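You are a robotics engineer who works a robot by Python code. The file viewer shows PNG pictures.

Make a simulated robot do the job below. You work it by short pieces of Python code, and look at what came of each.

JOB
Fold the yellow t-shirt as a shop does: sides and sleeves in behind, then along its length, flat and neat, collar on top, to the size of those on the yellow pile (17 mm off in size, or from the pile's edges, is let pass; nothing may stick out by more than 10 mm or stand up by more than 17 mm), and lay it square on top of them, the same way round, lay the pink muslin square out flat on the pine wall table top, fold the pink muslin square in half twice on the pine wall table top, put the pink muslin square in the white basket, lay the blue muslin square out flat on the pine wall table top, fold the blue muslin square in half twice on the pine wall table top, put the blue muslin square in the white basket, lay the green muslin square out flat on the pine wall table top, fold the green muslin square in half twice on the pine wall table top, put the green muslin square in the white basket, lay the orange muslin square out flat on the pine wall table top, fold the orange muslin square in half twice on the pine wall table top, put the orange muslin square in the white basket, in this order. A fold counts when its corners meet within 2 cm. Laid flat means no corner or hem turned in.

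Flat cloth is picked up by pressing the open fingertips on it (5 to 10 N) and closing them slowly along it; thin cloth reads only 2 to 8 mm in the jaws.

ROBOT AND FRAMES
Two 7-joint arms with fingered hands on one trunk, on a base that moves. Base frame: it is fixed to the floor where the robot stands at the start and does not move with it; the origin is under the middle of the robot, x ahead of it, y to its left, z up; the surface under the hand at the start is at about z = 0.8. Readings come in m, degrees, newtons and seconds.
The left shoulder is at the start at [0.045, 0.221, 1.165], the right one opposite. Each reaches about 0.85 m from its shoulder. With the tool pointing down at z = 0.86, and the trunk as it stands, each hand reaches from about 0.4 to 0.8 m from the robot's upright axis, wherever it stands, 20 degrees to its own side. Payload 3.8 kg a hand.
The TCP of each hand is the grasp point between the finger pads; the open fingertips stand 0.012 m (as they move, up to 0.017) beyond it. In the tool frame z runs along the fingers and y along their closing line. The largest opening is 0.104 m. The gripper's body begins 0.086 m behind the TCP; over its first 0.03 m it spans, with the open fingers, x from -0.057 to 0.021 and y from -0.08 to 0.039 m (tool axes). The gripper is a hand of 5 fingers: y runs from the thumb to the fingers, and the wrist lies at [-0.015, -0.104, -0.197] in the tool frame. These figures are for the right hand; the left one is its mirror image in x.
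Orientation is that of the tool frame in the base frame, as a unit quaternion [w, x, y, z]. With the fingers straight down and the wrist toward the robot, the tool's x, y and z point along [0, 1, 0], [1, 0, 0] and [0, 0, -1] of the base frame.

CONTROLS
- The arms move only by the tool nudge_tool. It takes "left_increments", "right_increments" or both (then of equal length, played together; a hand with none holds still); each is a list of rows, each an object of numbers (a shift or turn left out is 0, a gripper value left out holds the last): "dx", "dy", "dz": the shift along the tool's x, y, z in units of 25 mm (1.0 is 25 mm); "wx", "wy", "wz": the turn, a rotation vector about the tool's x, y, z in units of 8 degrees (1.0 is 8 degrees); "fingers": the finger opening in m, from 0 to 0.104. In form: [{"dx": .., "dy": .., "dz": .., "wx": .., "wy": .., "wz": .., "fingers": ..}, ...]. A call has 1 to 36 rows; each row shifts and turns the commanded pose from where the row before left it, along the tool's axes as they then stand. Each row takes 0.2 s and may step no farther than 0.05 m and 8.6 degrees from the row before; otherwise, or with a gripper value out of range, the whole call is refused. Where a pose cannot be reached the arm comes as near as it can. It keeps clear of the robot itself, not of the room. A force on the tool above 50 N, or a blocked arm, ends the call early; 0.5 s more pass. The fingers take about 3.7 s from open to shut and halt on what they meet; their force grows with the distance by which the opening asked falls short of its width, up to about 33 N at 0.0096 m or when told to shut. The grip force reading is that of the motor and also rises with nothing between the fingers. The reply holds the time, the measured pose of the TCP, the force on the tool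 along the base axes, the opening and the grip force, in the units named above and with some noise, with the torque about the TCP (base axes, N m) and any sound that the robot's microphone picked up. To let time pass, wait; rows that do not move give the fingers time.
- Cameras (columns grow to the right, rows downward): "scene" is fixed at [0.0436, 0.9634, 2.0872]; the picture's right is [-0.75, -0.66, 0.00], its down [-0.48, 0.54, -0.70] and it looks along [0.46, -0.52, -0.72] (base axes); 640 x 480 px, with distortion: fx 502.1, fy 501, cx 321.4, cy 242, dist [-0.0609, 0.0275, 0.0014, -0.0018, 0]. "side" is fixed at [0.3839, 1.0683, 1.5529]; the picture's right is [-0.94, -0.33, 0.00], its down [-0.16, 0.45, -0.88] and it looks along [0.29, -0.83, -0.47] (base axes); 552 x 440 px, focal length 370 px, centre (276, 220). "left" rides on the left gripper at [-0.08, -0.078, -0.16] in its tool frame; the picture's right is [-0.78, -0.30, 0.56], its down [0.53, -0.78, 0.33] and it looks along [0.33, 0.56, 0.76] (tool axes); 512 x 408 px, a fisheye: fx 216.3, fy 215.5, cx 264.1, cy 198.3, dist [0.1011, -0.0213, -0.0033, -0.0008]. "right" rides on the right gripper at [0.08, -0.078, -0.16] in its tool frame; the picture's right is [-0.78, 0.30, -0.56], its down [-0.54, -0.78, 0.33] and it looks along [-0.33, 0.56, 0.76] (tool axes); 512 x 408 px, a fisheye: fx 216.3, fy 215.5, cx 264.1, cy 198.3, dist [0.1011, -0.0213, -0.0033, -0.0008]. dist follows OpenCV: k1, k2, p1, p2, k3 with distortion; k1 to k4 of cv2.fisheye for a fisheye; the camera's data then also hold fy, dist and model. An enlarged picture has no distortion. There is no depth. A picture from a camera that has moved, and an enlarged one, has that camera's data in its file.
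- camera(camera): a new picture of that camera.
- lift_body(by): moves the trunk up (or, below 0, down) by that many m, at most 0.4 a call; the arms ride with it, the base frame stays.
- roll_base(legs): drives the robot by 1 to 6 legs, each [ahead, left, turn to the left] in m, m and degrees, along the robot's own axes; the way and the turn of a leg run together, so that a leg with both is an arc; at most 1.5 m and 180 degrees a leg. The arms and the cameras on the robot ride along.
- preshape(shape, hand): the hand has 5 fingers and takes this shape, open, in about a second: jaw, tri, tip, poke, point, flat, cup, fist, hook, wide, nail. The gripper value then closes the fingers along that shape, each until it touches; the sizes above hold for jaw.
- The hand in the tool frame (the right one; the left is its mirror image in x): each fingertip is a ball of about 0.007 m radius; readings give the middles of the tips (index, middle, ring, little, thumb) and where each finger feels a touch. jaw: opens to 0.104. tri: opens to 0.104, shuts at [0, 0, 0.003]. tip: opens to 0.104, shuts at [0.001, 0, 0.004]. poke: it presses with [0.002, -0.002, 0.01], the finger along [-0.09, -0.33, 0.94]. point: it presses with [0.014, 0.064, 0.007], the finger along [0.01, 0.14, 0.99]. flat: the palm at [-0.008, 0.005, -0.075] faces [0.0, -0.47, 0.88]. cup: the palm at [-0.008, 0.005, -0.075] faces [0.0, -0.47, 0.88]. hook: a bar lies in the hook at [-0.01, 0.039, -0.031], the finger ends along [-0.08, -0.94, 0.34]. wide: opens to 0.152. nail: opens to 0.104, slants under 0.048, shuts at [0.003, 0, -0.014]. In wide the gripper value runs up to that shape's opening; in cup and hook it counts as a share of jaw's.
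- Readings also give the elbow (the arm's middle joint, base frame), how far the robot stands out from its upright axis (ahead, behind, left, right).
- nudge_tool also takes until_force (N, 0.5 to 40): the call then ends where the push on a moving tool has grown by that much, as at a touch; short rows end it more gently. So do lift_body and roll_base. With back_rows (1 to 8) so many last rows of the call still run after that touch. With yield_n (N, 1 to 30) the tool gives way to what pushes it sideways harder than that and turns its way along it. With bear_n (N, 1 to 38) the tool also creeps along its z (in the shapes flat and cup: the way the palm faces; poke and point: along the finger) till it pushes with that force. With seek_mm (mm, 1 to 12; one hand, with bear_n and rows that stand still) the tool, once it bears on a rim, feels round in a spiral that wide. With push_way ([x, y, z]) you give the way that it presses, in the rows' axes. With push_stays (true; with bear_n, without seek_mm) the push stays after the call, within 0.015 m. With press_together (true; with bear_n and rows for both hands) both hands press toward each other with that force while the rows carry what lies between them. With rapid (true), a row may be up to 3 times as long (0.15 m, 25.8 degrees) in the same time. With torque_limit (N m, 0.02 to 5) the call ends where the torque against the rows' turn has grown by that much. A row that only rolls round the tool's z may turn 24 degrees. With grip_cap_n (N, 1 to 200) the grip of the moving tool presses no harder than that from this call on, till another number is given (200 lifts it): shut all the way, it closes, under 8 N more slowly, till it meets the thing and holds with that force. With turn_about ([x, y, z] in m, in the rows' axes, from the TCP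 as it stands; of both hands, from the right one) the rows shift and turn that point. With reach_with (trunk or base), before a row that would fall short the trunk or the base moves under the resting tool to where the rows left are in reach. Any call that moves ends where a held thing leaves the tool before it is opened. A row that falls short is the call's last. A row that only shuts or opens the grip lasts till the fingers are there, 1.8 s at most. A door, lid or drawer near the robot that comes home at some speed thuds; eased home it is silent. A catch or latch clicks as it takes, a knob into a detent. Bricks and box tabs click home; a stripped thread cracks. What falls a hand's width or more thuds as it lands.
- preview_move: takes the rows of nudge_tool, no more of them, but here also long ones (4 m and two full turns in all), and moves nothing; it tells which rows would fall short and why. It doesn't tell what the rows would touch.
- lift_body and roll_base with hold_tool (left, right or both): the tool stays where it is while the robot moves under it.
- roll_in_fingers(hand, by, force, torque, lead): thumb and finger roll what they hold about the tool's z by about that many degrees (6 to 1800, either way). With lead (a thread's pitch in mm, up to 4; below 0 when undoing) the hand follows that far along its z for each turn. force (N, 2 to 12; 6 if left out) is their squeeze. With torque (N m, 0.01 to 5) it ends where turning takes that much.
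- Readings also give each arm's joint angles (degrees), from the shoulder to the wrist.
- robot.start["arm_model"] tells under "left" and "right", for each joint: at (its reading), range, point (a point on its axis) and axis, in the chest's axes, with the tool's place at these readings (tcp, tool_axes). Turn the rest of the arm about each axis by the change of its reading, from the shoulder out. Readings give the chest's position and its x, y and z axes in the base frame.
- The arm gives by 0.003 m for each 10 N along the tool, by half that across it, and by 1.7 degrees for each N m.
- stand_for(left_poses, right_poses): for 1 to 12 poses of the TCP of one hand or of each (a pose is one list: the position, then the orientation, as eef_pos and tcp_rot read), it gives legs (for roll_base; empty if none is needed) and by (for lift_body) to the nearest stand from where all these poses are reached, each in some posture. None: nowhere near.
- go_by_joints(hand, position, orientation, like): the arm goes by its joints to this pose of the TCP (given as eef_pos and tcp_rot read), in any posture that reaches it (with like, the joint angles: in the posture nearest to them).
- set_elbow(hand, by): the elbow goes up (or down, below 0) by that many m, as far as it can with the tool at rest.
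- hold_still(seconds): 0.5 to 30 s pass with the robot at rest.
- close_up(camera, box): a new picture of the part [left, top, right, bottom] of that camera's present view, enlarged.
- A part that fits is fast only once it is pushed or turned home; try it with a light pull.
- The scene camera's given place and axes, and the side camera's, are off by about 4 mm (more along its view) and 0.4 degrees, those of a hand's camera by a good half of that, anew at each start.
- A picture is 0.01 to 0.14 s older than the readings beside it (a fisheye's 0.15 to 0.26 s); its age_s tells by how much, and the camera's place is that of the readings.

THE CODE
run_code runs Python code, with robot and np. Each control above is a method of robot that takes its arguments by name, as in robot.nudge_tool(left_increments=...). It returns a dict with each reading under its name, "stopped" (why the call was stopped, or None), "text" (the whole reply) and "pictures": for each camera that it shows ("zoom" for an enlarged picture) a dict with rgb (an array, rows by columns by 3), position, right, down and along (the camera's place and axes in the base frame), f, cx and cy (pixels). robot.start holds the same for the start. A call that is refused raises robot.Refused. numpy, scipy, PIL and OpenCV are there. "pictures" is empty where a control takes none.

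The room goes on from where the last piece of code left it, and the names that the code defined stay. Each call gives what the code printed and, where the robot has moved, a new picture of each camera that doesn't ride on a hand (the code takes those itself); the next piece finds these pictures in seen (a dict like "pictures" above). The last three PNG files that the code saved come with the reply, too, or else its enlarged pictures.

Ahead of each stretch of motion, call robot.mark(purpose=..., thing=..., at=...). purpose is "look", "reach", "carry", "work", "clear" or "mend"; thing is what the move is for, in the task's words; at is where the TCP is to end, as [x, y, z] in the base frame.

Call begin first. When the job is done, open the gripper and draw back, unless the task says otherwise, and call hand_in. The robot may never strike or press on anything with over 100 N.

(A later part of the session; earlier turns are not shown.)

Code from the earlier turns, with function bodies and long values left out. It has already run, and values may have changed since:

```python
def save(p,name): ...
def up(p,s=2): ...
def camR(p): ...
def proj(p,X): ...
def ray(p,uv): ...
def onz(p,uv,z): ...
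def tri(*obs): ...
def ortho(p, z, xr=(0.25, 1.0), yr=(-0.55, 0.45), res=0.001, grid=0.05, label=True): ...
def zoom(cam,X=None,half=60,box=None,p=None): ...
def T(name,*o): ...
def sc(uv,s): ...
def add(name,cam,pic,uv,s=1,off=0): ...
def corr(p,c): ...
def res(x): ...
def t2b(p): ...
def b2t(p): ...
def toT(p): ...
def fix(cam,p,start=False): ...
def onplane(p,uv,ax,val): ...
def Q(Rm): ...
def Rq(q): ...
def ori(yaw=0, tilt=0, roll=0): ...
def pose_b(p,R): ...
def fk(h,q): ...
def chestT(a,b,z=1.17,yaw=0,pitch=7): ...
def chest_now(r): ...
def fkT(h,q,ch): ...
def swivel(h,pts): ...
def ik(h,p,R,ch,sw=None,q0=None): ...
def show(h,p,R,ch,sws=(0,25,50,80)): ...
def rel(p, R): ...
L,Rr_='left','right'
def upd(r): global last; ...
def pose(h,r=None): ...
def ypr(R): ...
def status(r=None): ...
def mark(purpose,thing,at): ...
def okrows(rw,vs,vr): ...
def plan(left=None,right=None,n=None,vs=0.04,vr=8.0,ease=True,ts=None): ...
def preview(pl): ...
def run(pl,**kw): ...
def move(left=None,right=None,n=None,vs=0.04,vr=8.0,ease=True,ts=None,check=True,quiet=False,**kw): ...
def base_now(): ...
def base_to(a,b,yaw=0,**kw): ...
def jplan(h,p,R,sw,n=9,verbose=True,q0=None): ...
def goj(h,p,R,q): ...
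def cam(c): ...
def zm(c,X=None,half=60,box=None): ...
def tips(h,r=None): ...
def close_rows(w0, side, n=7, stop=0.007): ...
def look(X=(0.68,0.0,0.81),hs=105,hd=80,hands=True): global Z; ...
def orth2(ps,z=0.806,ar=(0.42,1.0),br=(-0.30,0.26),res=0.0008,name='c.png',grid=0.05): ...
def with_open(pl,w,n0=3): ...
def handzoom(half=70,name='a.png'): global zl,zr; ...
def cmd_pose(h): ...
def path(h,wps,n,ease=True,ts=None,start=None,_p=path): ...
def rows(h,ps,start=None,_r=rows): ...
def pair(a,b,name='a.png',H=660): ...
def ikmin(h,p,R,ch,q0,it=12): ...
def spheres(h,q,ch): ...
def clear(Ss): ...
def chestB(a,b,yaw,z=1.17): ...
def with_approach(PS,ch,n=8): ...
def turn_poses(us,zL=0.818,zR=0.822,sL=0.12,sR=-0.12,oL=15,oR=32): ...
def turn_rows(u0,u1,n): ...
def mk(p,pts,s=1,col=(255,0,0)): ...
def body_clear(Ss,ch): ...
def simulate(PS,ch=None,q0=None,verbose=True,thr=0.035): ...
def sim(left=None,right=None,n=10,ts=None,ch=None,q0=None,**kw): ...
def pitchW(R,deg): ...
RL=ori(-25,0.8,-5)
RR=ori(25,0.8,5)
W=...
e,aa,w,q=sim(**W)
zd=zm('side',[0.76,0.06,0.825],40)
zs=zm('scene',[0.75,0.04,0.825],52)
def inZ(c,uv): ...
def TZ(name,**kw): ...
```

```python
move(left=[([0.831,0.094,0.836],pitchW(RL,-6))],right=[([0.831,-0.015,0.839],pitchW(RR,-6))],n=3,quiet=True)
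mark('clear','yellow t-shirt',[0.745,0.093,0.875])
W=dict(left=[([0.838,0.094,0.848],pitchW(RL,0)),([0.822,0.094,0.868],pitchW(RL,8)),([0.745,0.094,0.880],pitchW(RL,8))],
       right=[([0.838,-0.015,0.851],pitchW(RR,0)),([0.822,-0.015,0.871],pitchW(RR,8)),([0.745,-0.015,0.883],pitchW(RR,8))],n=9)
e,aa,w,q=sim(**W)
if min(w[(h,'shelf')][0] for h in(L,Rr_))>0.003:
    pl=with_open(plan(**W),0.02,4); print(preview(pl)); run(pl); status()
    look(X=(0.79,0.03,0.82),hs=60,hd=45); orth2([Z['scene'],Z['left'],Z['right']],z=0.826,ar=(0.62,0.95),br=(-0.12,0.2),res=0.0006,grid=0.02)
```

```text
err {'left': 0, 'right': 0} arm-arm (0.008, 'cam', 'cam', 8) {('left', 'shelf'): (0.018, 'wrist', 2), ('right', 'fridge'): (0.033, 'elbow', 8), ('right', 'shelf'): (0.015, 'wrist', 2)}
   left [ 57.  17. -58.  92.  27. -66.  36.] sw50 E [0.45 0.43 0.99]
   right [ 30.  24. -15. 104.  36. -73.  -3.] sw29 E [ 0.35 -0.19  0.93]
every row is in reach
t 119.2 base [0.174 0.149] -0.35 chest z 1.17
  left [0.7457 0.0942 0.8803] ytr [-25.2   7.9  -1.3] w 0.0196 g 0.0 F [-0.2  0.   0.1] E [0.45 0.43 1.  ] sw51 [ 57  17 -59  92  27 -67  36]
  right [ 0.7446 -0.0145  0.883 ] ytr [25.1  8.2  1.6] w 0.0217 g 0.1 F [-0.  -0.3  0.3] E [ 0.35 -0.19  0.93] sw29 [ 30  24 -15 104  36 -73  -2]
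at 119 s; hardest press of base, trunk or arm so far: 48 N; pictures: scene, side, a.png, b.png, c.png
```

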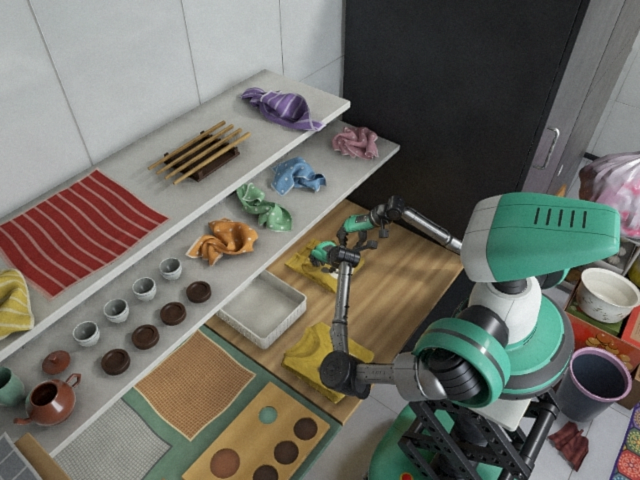

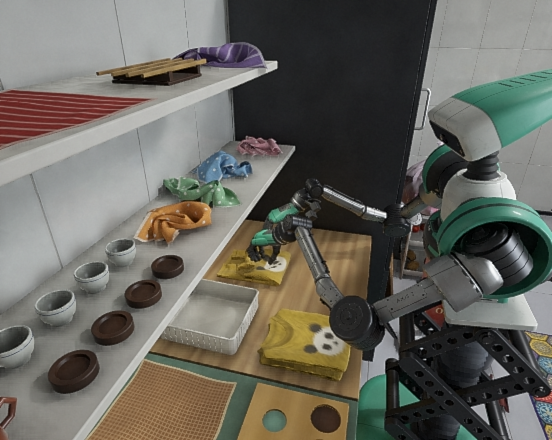

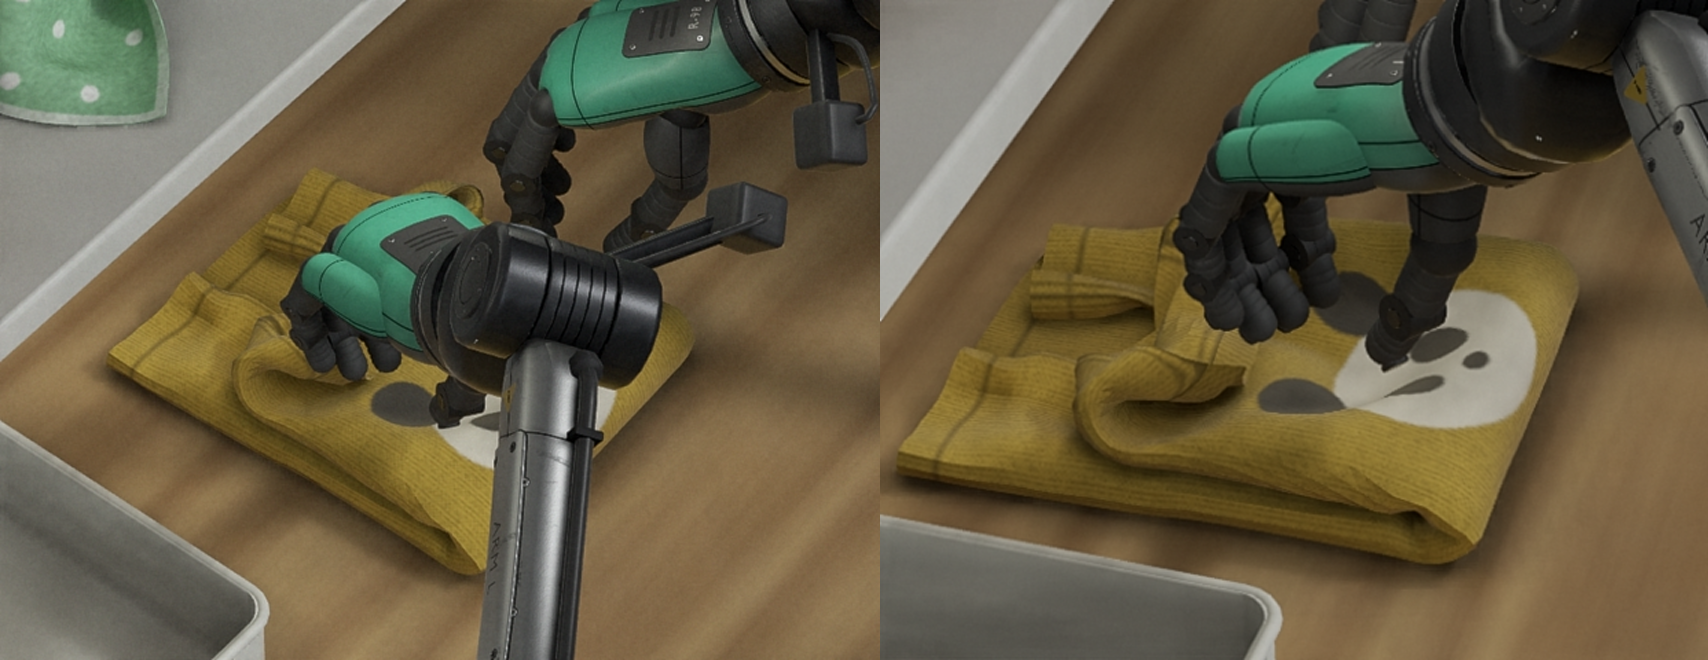

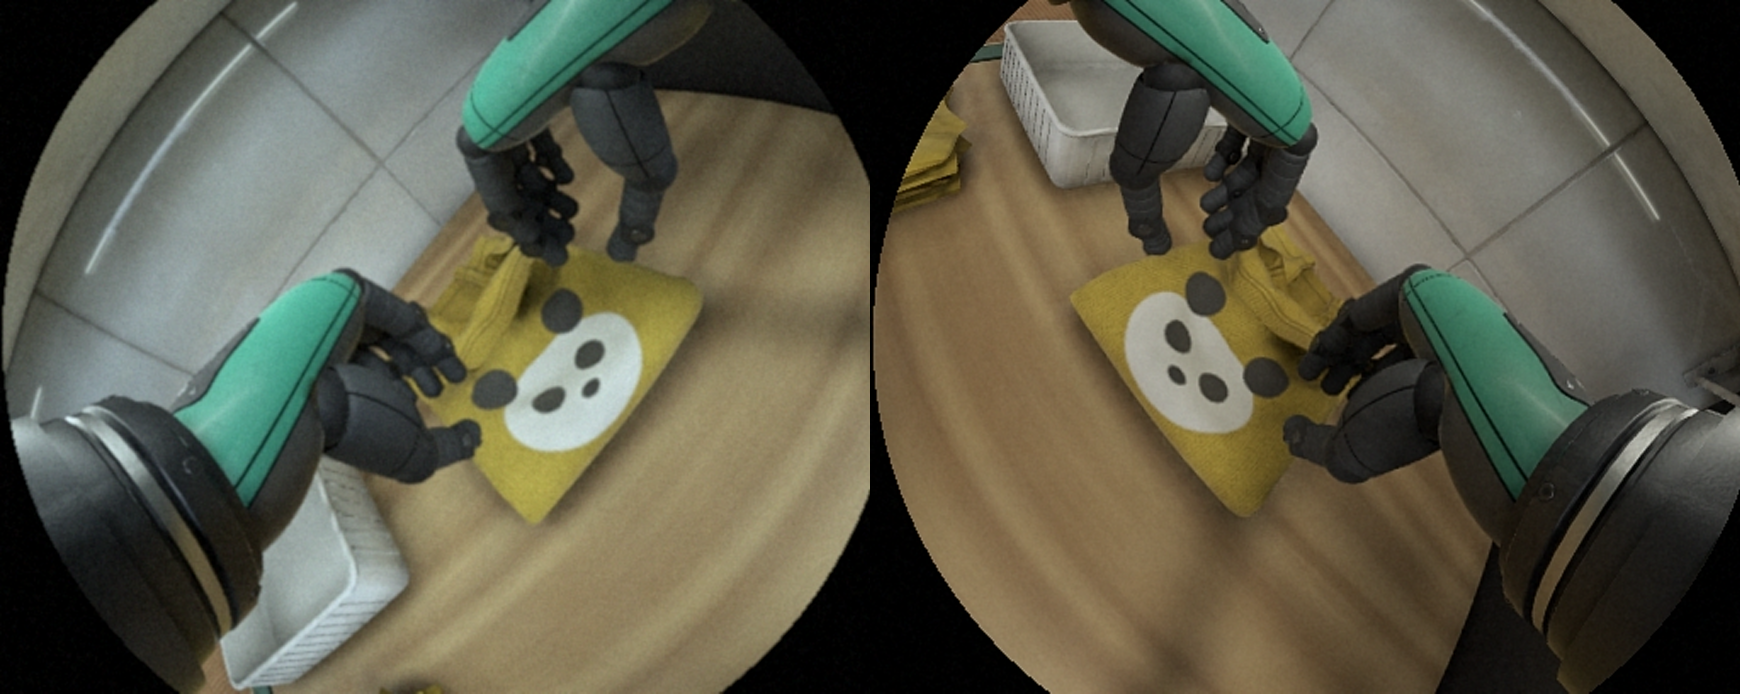

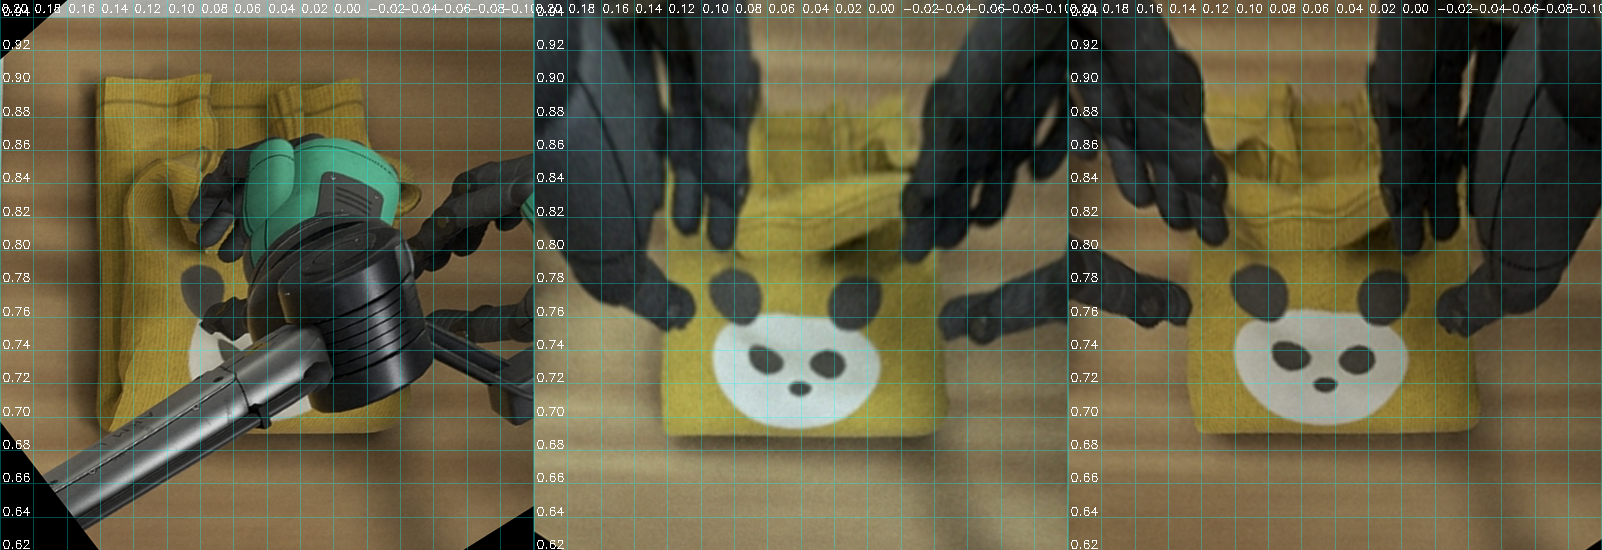

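```python
mark('work','yellow t-shirt',[0.89,0.093,0.84])
W=dict(left=[([0.757,0.094,0.852],pitchW(RL,6)),([0.80,0.095,0.8445],pitchW(RL,6)),([0.85,0.096,0.841],pitchW(RL,7)),([0.893,0.096,0.838],pitchW(RL,10))],
       right=[([0.757,-0.015,0.854],pitchW(RR,6)),([0.80,-0.014,0.846],pitchW(RR,6)),([0.85,-0.013,0.843],pitchW(RR,7)),([0.893,-0.013,0.840],pitchW(RR,10))],n=14)
e,aa,w,q=sim(**W)
move(**W)
look(X=(0.79,0.03,0.82),hs=60,hd=45); orth2([Z['scene'],Z['left'],Z['right']],z=0.826,ar=(0.62,0.95),br=(-0.12,0.2),res=0.0006,grid=0.02)
```

```text
err {'left': 0.0002, 'right': 0.0002} arm-arm (0.006, 'cam', 'cam', 0) {('right', 'fridge'): (0.034, 'elbow', 0)}
   left [ 72.  -4. -56.  33.  41. -39.   9.] sw49 E [0.49 0.32 1.06]
   right [ 55.  12. -20.  54.  39. -54. -21.] sw24 E [ 0.45 -0.12  0.99]
t 122.6 base [0.174 0.149] -0.35 chest z 1.17
  left [0.8927 0.0951 0.8378] ytr [-25.4   9.7  -0.8] w 0.0196 g 0.0 F [-0.4  0.   0. ] E [0.49 0.32 1.06] sw55 [ 73  -4 -61  33  46 -39  11]
  right [ 0.8928 -0.0132  0.8397] ytr [25.9  9.8  0.9] w 0.0217 g 0.0 F [-0.3 -0.1  0.4] E [ 0.45 -0.12  1.  ] sw24 [ 55  12 -20  54  39 -54 -21]
at 123 s; hardest press of base, trunk or arm so far: 48 N; pictures: scene, side, a.png, b.png, c.png
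```

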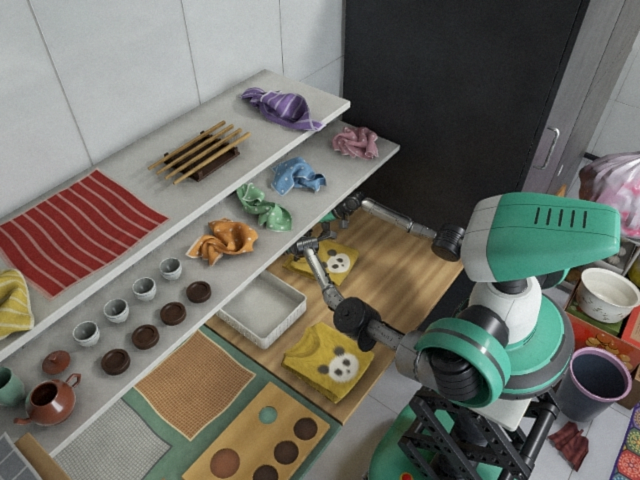

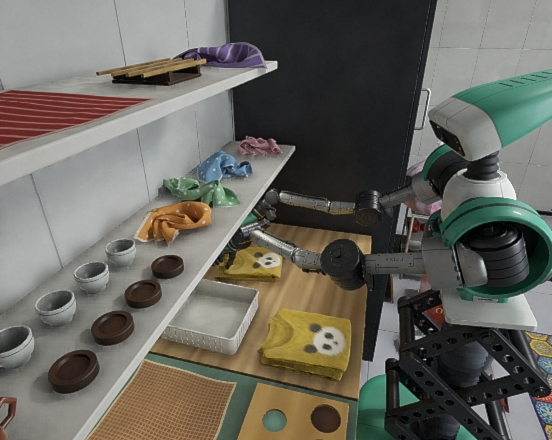

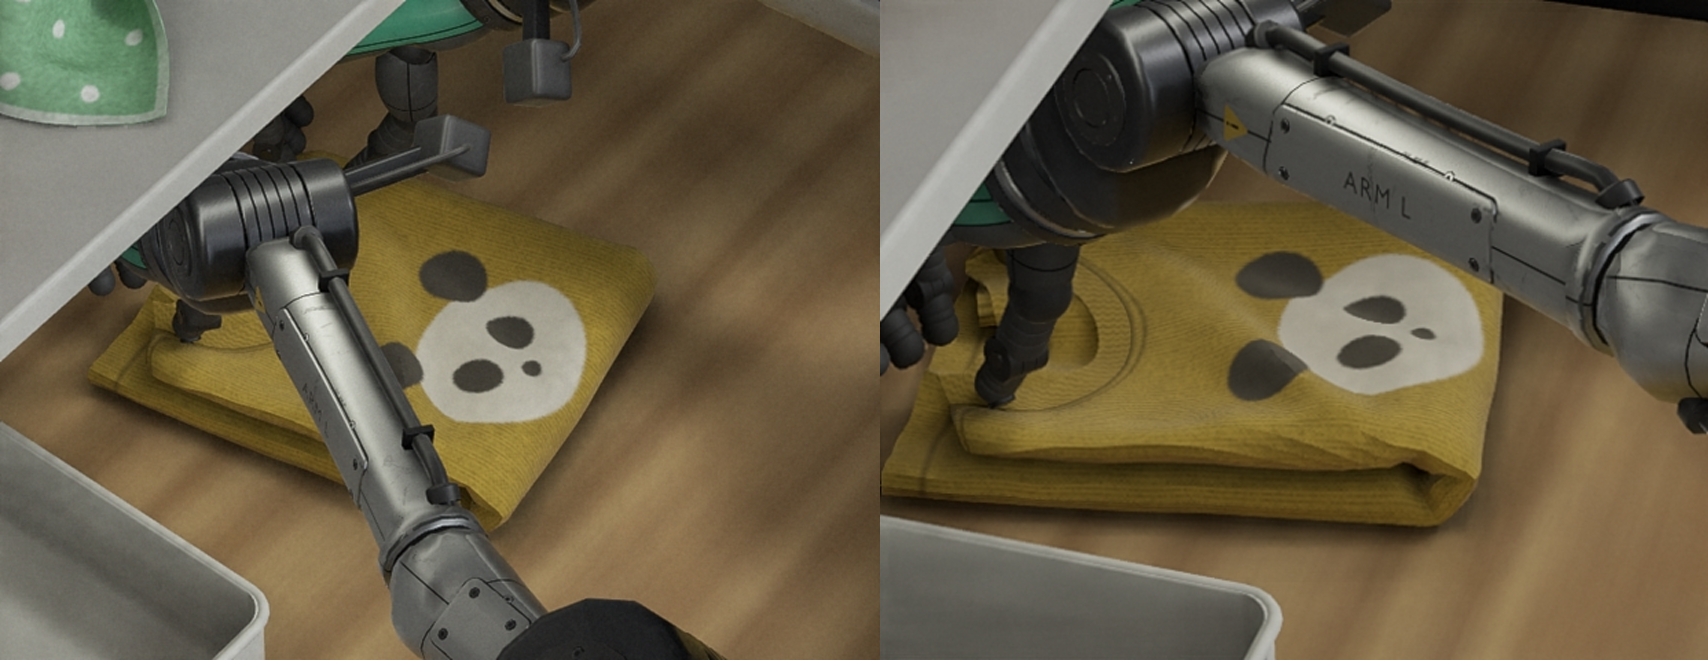

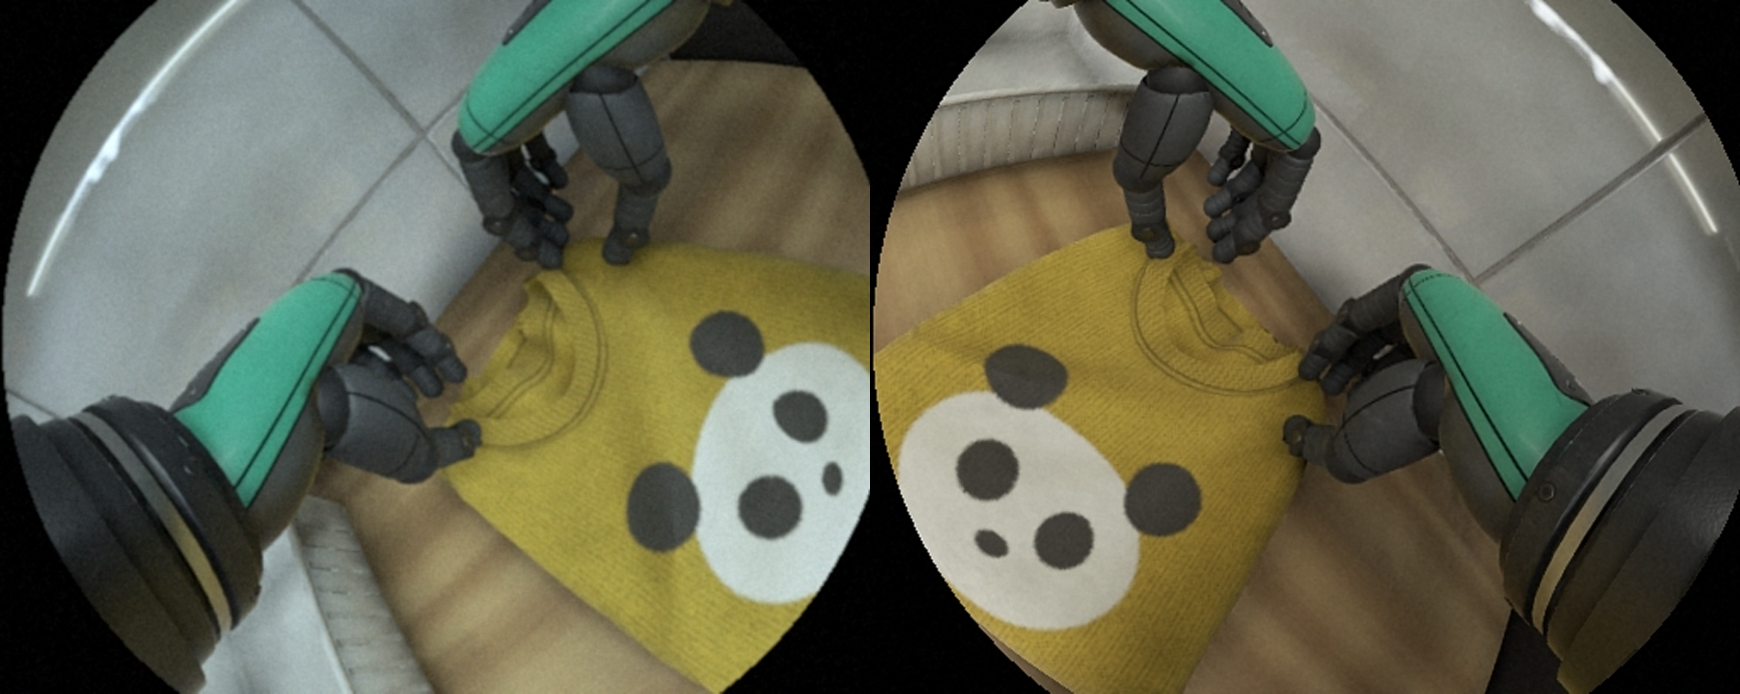

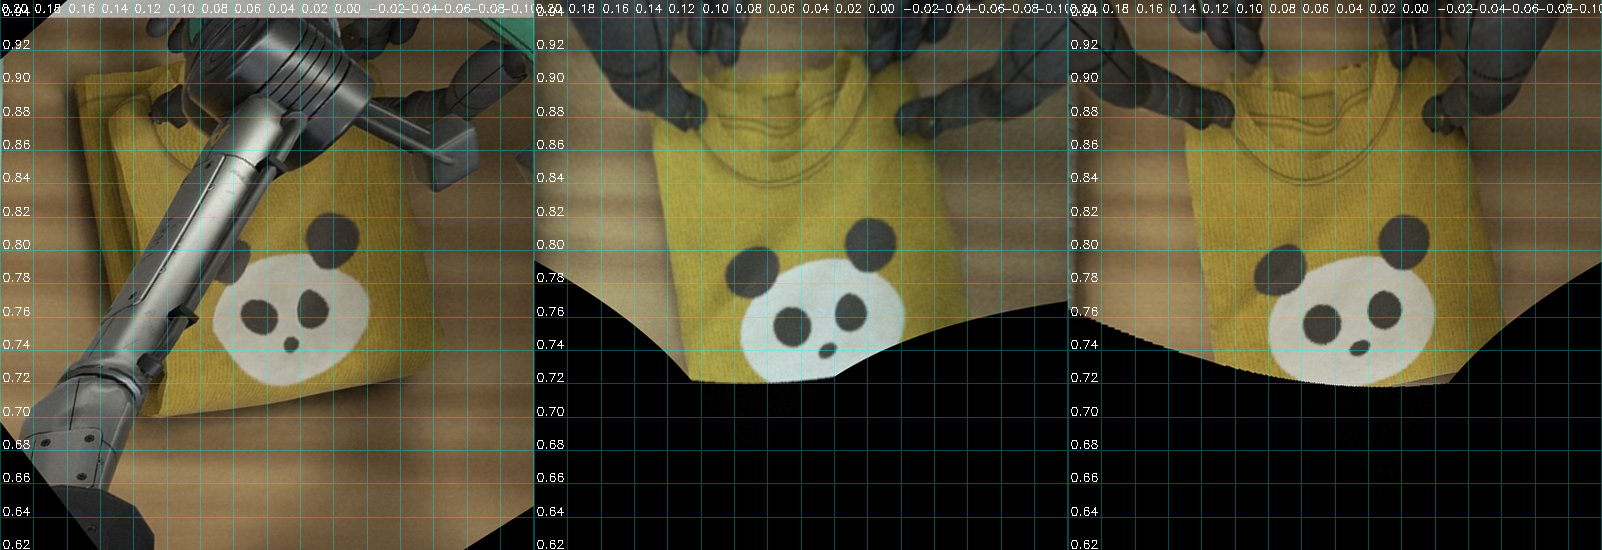

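```python
mark('reach','yellow t-shirt',[0.66,0.13,0.89])
W=dict(left=[([0.885,0.097,0.862],pitchW(RL,12)),([0.80,0.11,0.878],pitchW(RL,12)),([0.655,0.135,0.895],pitchW(ori(-20,0,-3),10),0.04)],
       right=[([0.885,-0.014,0.864],pitchW(RR,12)),([0.80,-0.02,0.880],pitchW(RR,12)),([0.675,-0.03,0.897],pitchW(ori(25,0,3),10),0.04)],n=11)
e,aa,w,q=sim(**W)
move(**W)
look(X=(0.80,0.04,0.82),hs=55,hd=42); orth2([Z['scene'],Z['left'],Z['right']],z=0.826,ar=(0.66,0.96),br=(-0.12,0.2),res=0.0006,grid=0.02)
```

```text
err {'left': 0.0001, 'right': 0} arm-arm (0.009, 'cam', 'cam', 0) {('left', 'shelf'): (0.023, 'wrist', 2), ('right', 'fridge'): (0.014, 'elbow', 9), ('right', 'shelf'): (0.02, 'wrist', 2)}
   left [ 55.  31. -65. 118.  21. -78.  53.] sw58 E [0.42 0.5  1.  ]
   right [ 18.  31. -10. 122.  35. -76.   2.] sw33 E [ 0.29 -0.22  0.92]
t 125.3 base [0.174 0.149] -0.35 chest z 1.171
  left [0.6545 0.1363 0.8951] ytr [-20.1   9.6   0.5] w 0.0403 g 0.0 F [-0.3  0.  -0.3] E [0.42 0.5  1.  ] sw57 [ 54  31 -64 118  20 -78  52]
  right [ 0.6744 -0.0277  0.8965] ytr [24.9  9.2 -1.4] w 0.0399 g 0.1 F [0.  0.1 0. ] E [ 0.29 -0.21  0.92] sw32 [ 18  30 -10 122  34 -76   2]
at 125 s; hardest press of base, trunk or arm so far: 48 N; pictures: scene, side, a.png, b.png, c.png
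```

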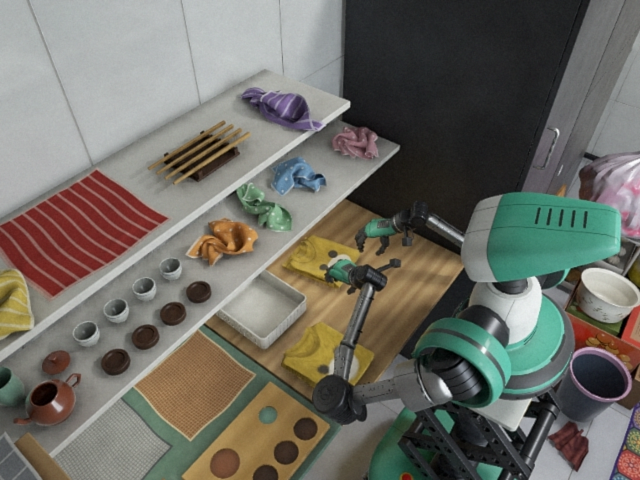

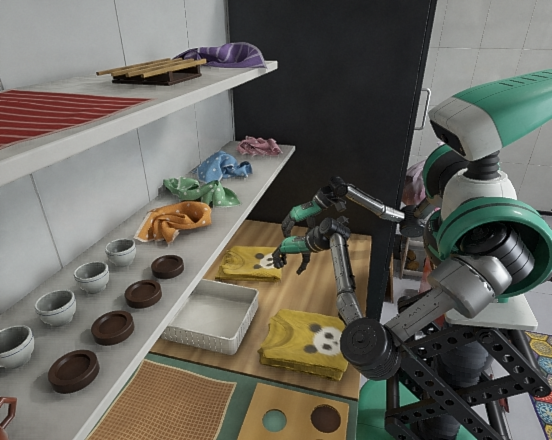

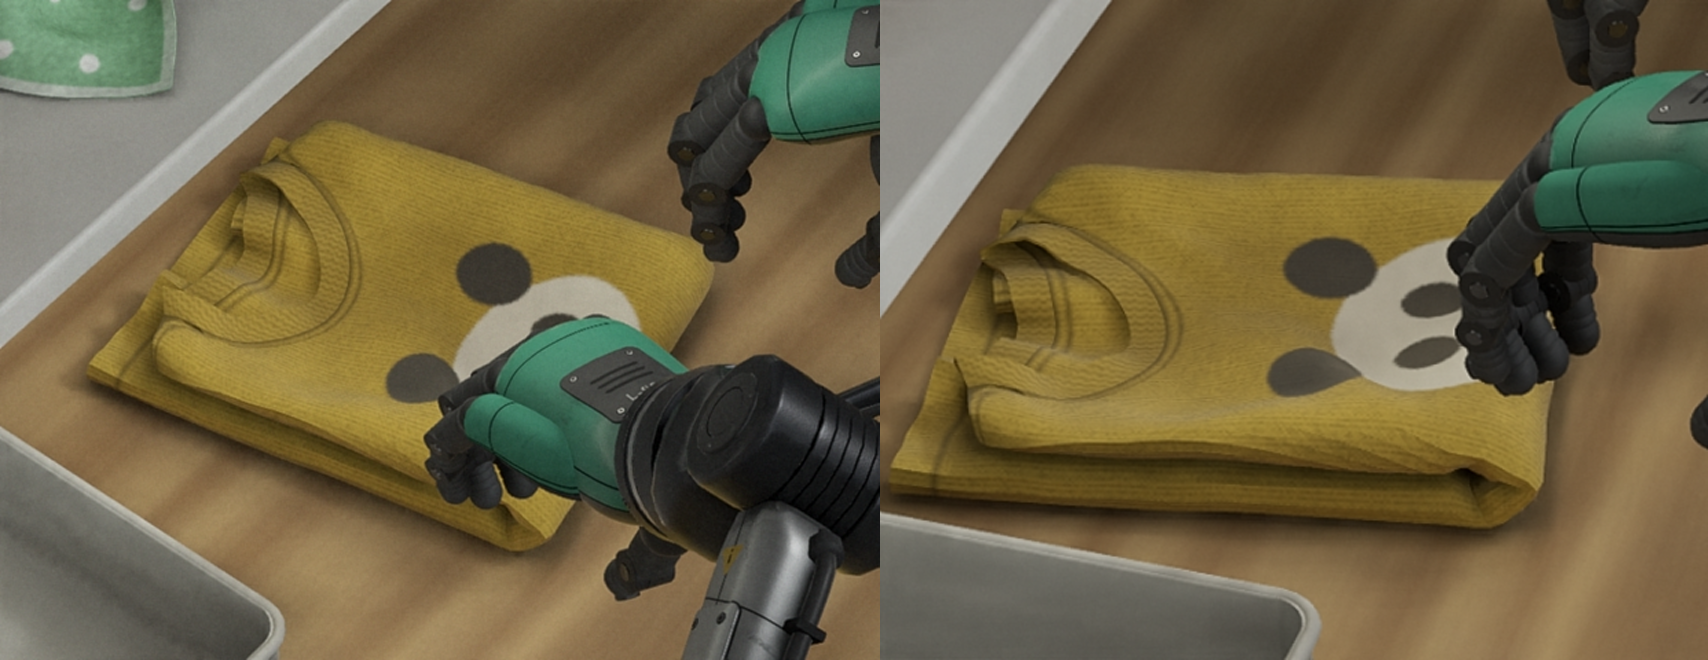

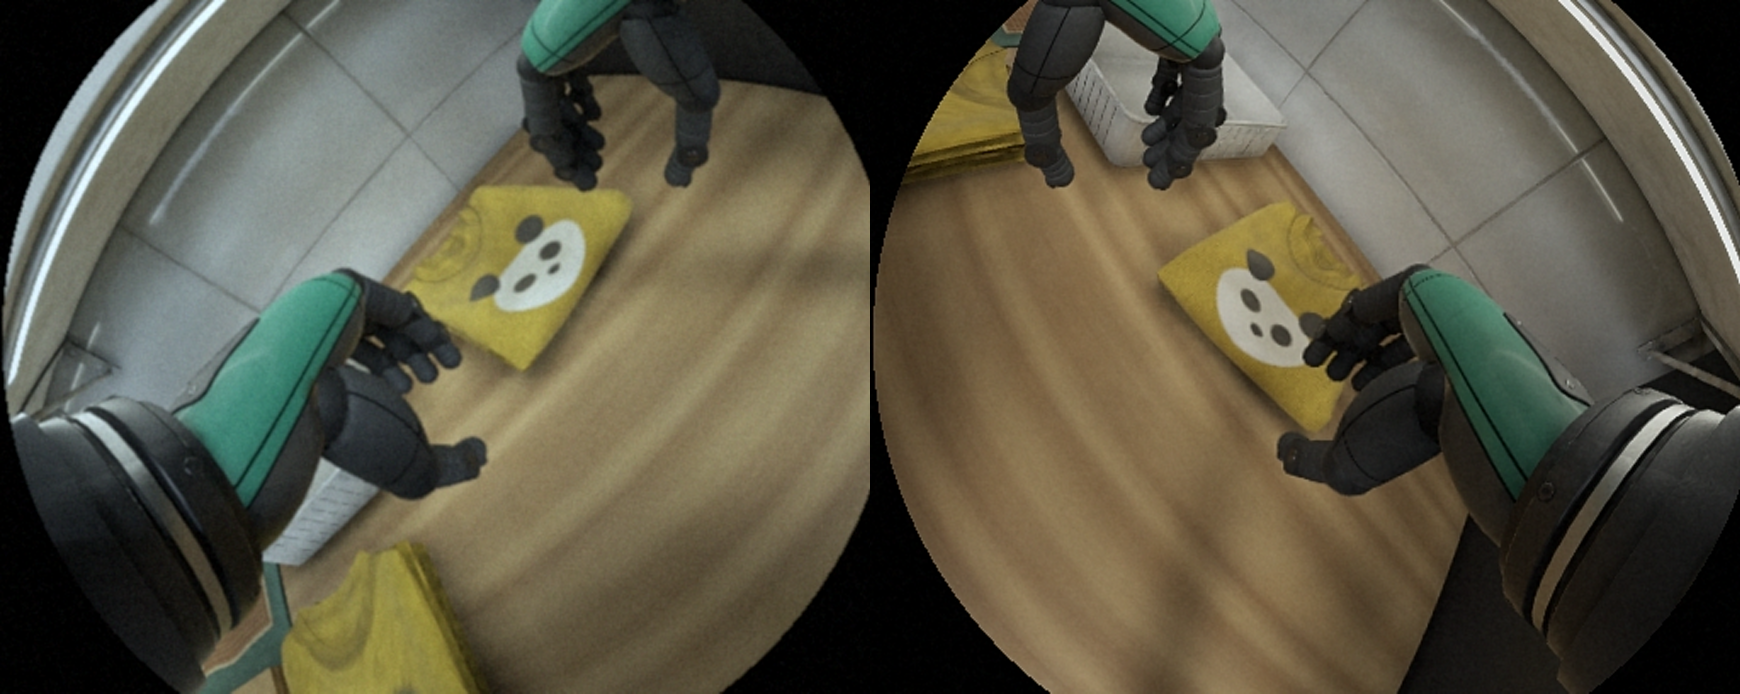

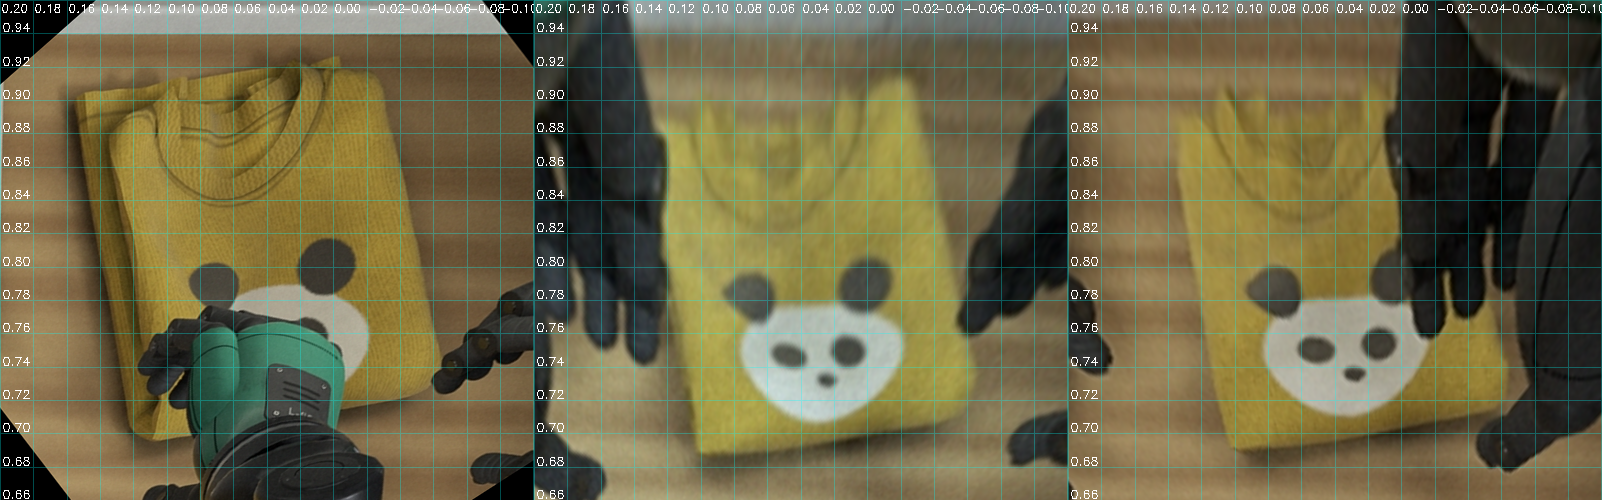

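```python
for nm,kw in {'hemL':dict(scene=(87,374),side=(889,484)),'hemR':dict(scene=(275,138),side=(1003,211)),'shL':dict(scene=(151,348),side=(970,415)),'shR':dict(scene=(330,121),side=(1078,166)),
 'colL':dict(scene=(160,271),side=(953,358)),'colR':dict(scene=(241,180),side=(981,258)),'neck':dict(scene=(330,322),side=(1178,340)),'earR':dict(scene=(494,273),side=(1330,267),left=(529,229)),
 'earL':dict(scene=(421,378),side=(1307,372),left=(486,287),right=(1260,265)),'foldLbot':dict(scene=(522,551),side=(1495,528)),'foldLin':dict(scene=(508,506),side=(1462,467)),
 'nose':dict(left=(553,269),right=(1256,330)),'eyeL':dict(left=(526,282),right=(1250,300),side=(1425,353)),'eyeR':dict(left=(548,250),right=(1280,334),side=(1432,300)),'foldL':dict(left=(524,369),right=(1157,275),side=(1538,492))}.items(): TZ(nm,**kw)
zl=zm('left',[0.76,0.04,0.82],60); zr=zm('right',[0.76,0.04,0.82],60); pair(zl,zr,'h.png',800)
```

```text
hemL [0.9116 0.1434 0.8087] [array([0.3, 0.3]), array([ 0.1, -0.1])]
hemR [ 0.931  -0.0084  0.818 ] [array([0.2, 0.1]), array([0.3, 0. ])]
shL [0.8856 0.1312 0.8328] [array([-0.3, -0.4]), array([0.9, 0.5])]
shR [ 0.904  -0.0153  0.8385] [array([1.3, 1.5]), array([-1.4, -1.1])]
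colL [0.911  0.092  0.8265] [array([3.2, 3.7]), array([-4.1, -3.2])]
colR [0.9285 0.019  0.8152] [array([-0.1, -0.1]), array([0.6, 0.3])]
neck [0.8326 0.0764 0.8359] [array([0.5, 0.5]), array([-0.2, -0.3])]
earR [ 0.8042 -0.0041  0.8159] [array([2.8, 0.8]), array([-0.5,  3.6]), array([-0.8, -1.1])]
earL [0.7866 0.0716 0.8256] [array([2.5, 3.1]), array([3.3, 3.3]), array([-3.3, -0.1]), array([1.8, 2. ])]
foldLbot [0.7139 0.1009 0.7979] [array([-0.4, -0.6]), array([1. , 0.7])]
foldLin [0.725  0.0976 0.8173] [array([-1.8, -2.6]), array([3.1, 2.5])]
nose [0.7279 0.0271 0.8326] [array([-0.9, -0.6]), array([-0.8,  0.7])]
eyeL [0.7508 0.0484 0.8248] [array([-2.9,  0.5]), array([1.3, 2. ]), array([4.7, 2.3])]
eyeR [0.7589 0.0125 0.8213] [array([-2.2,  0.3]), array([1.2, 1.4]), array([3.9, 2.5])]
foldL [0.6975 0.1024 0.8166] [array([-1.8,  0.4]), array([1.2, 1.1]), array([3.9, 1.5])]
at 125 s; hardest press of base, trunk or arm so far: 48 N; pictures: h.png
```

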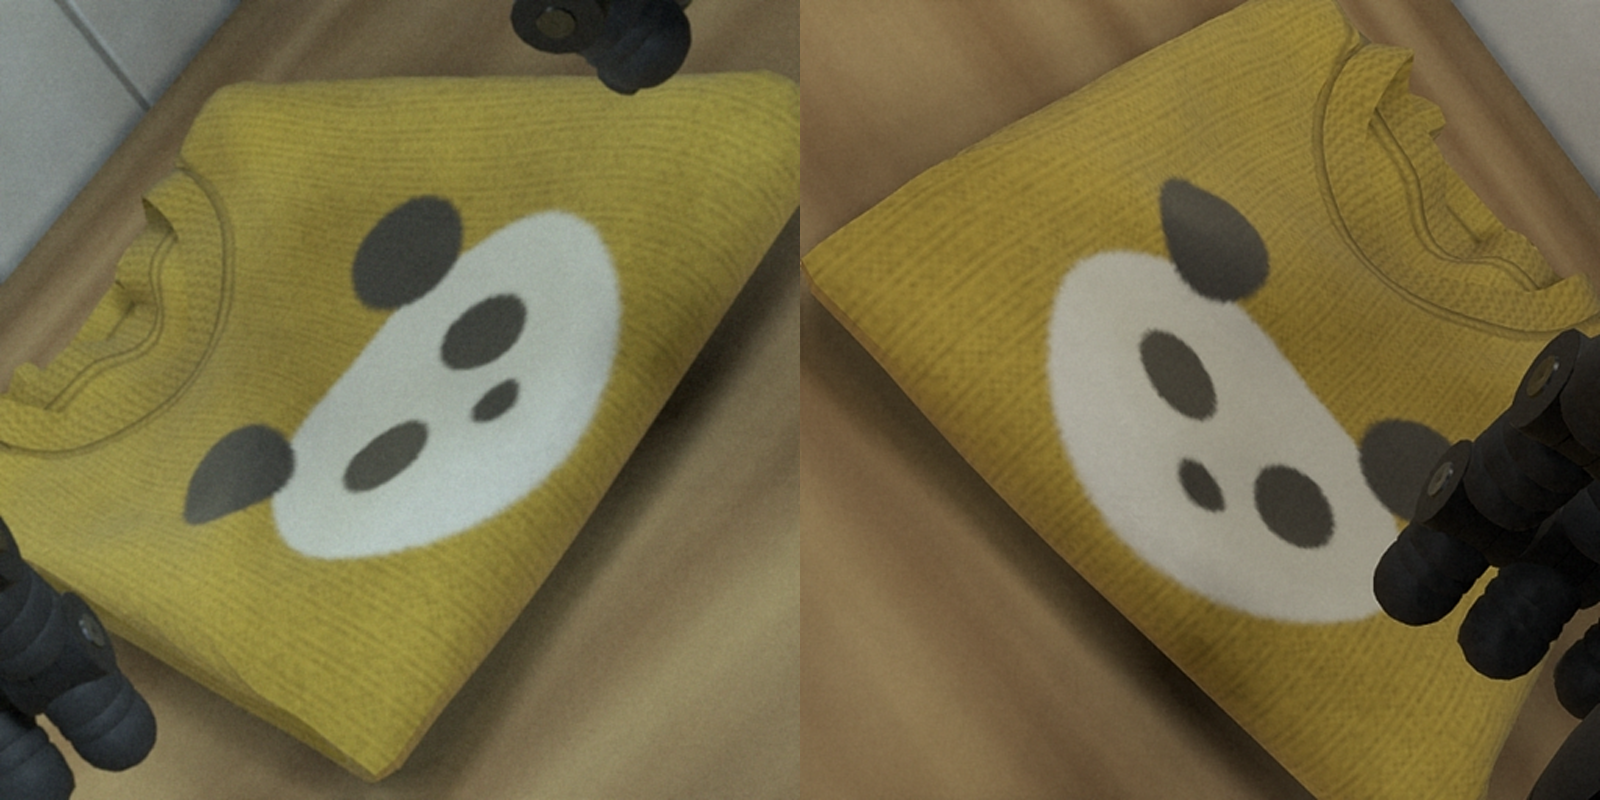

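```python
mark('reach','yellow t-shirt',[0.716,0.083,0.82])
base_to(0.15,0.225,0)
RL=ori(-15.5,9,-5); RR=ori(34.5,9,5)
W=dict(left=[([0.712,0.087,0.875],RL,0.042),([0.715,0.083,0.848],RL,0.042)],right=[([0.730,-0.036,0.877],RR,0.042),([0.7345,-0.036,0.851],RR,0.042)],n=8)
e,aa,w,q=sim(**W)
move(**W)
Z['left'],Z['right']=cam('left'),cam('right')
handzoom(90,'h.png'); orth2([Z['left'],Z['right']],z=0.815,ar=(0.66,0.86),br=(-0.10,0.16),res=0.0004,grid=0.02)
print(tips(L),tips(Rr_))
```

```text
t 126.8 base [0.146 0.226] 0.25 chest z 1.171
  left [0.6295 0.2201 0.8953] ytr [-19.9   9.6   0.3] w 0.0403 g 0.0 F [-0.1  0.2 -0.3] E [0.39 0.58 1.  ] sw57 [ 54  31 -64 118  21 -78  52]
  right [0.6504 0.0557 0.8973] ytr [25.5  9.1 -1.5] w 0.0399 g 0.1 F [-0.4 -0.1  0.6] E [ 0.27 -0.13  0.92] sw32 [ 18  30 -10 122  34 -76   2]
err {'left': 0, 'right': 0} arm-arm (0.036, 'cam', 'cam', 7) {}
   left [ 60.   2. -68.  77.  15. -65.  56.] sw51 E [0.43 0.43 1.  ]
   right [ 31.  32.  -6.  87.  60. -70. -29.] sw33 E [ 0.32 -0.14  0.95]
t 129.6 base [0.146 0.226] 0.25 chest z 1.171
  left [0.7156 0.0823 0.848 ] ytr [-15.5   9.   -4.6] w 0.0423 g 0.0 F [-0.2 -0.1  0. ] E [0.43 0.43 1.  ] sw50 [ 59   2 -67  77  15 -66  56]
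  right [ 0.735  -0.0376  0.8508] ytr [34.4  8.9  4.8] w 0.042 g 0.2 F [ 0.1 -0.2  0.3] E [ 0.32 -0.14  0.95] sw33 [ 31  32  -6  87  59 -70 -29]
[[0.7407 0.0689 0.8485]
 [0.7457 0.0851 0.8475]
 [0.7497 0.1024 0.85  ]
 [0.7543 0.1174 0.8609]
 [0.6894 0.0904 0.8401]] [[ 0.7555 -0.0162  0.8516]
 [ 0.7646 -0.0312  0.8501]
 [ 0.7737 -0.0458  0.8523]
 [ 0.7829 -0.0585  0.8637]
 [ 0.7125 -0.0527  0.8448]]
at 130 s; hardest press of base, trunk or arm so far: 48 N; pictures: scene, side, h.png, c.png
```

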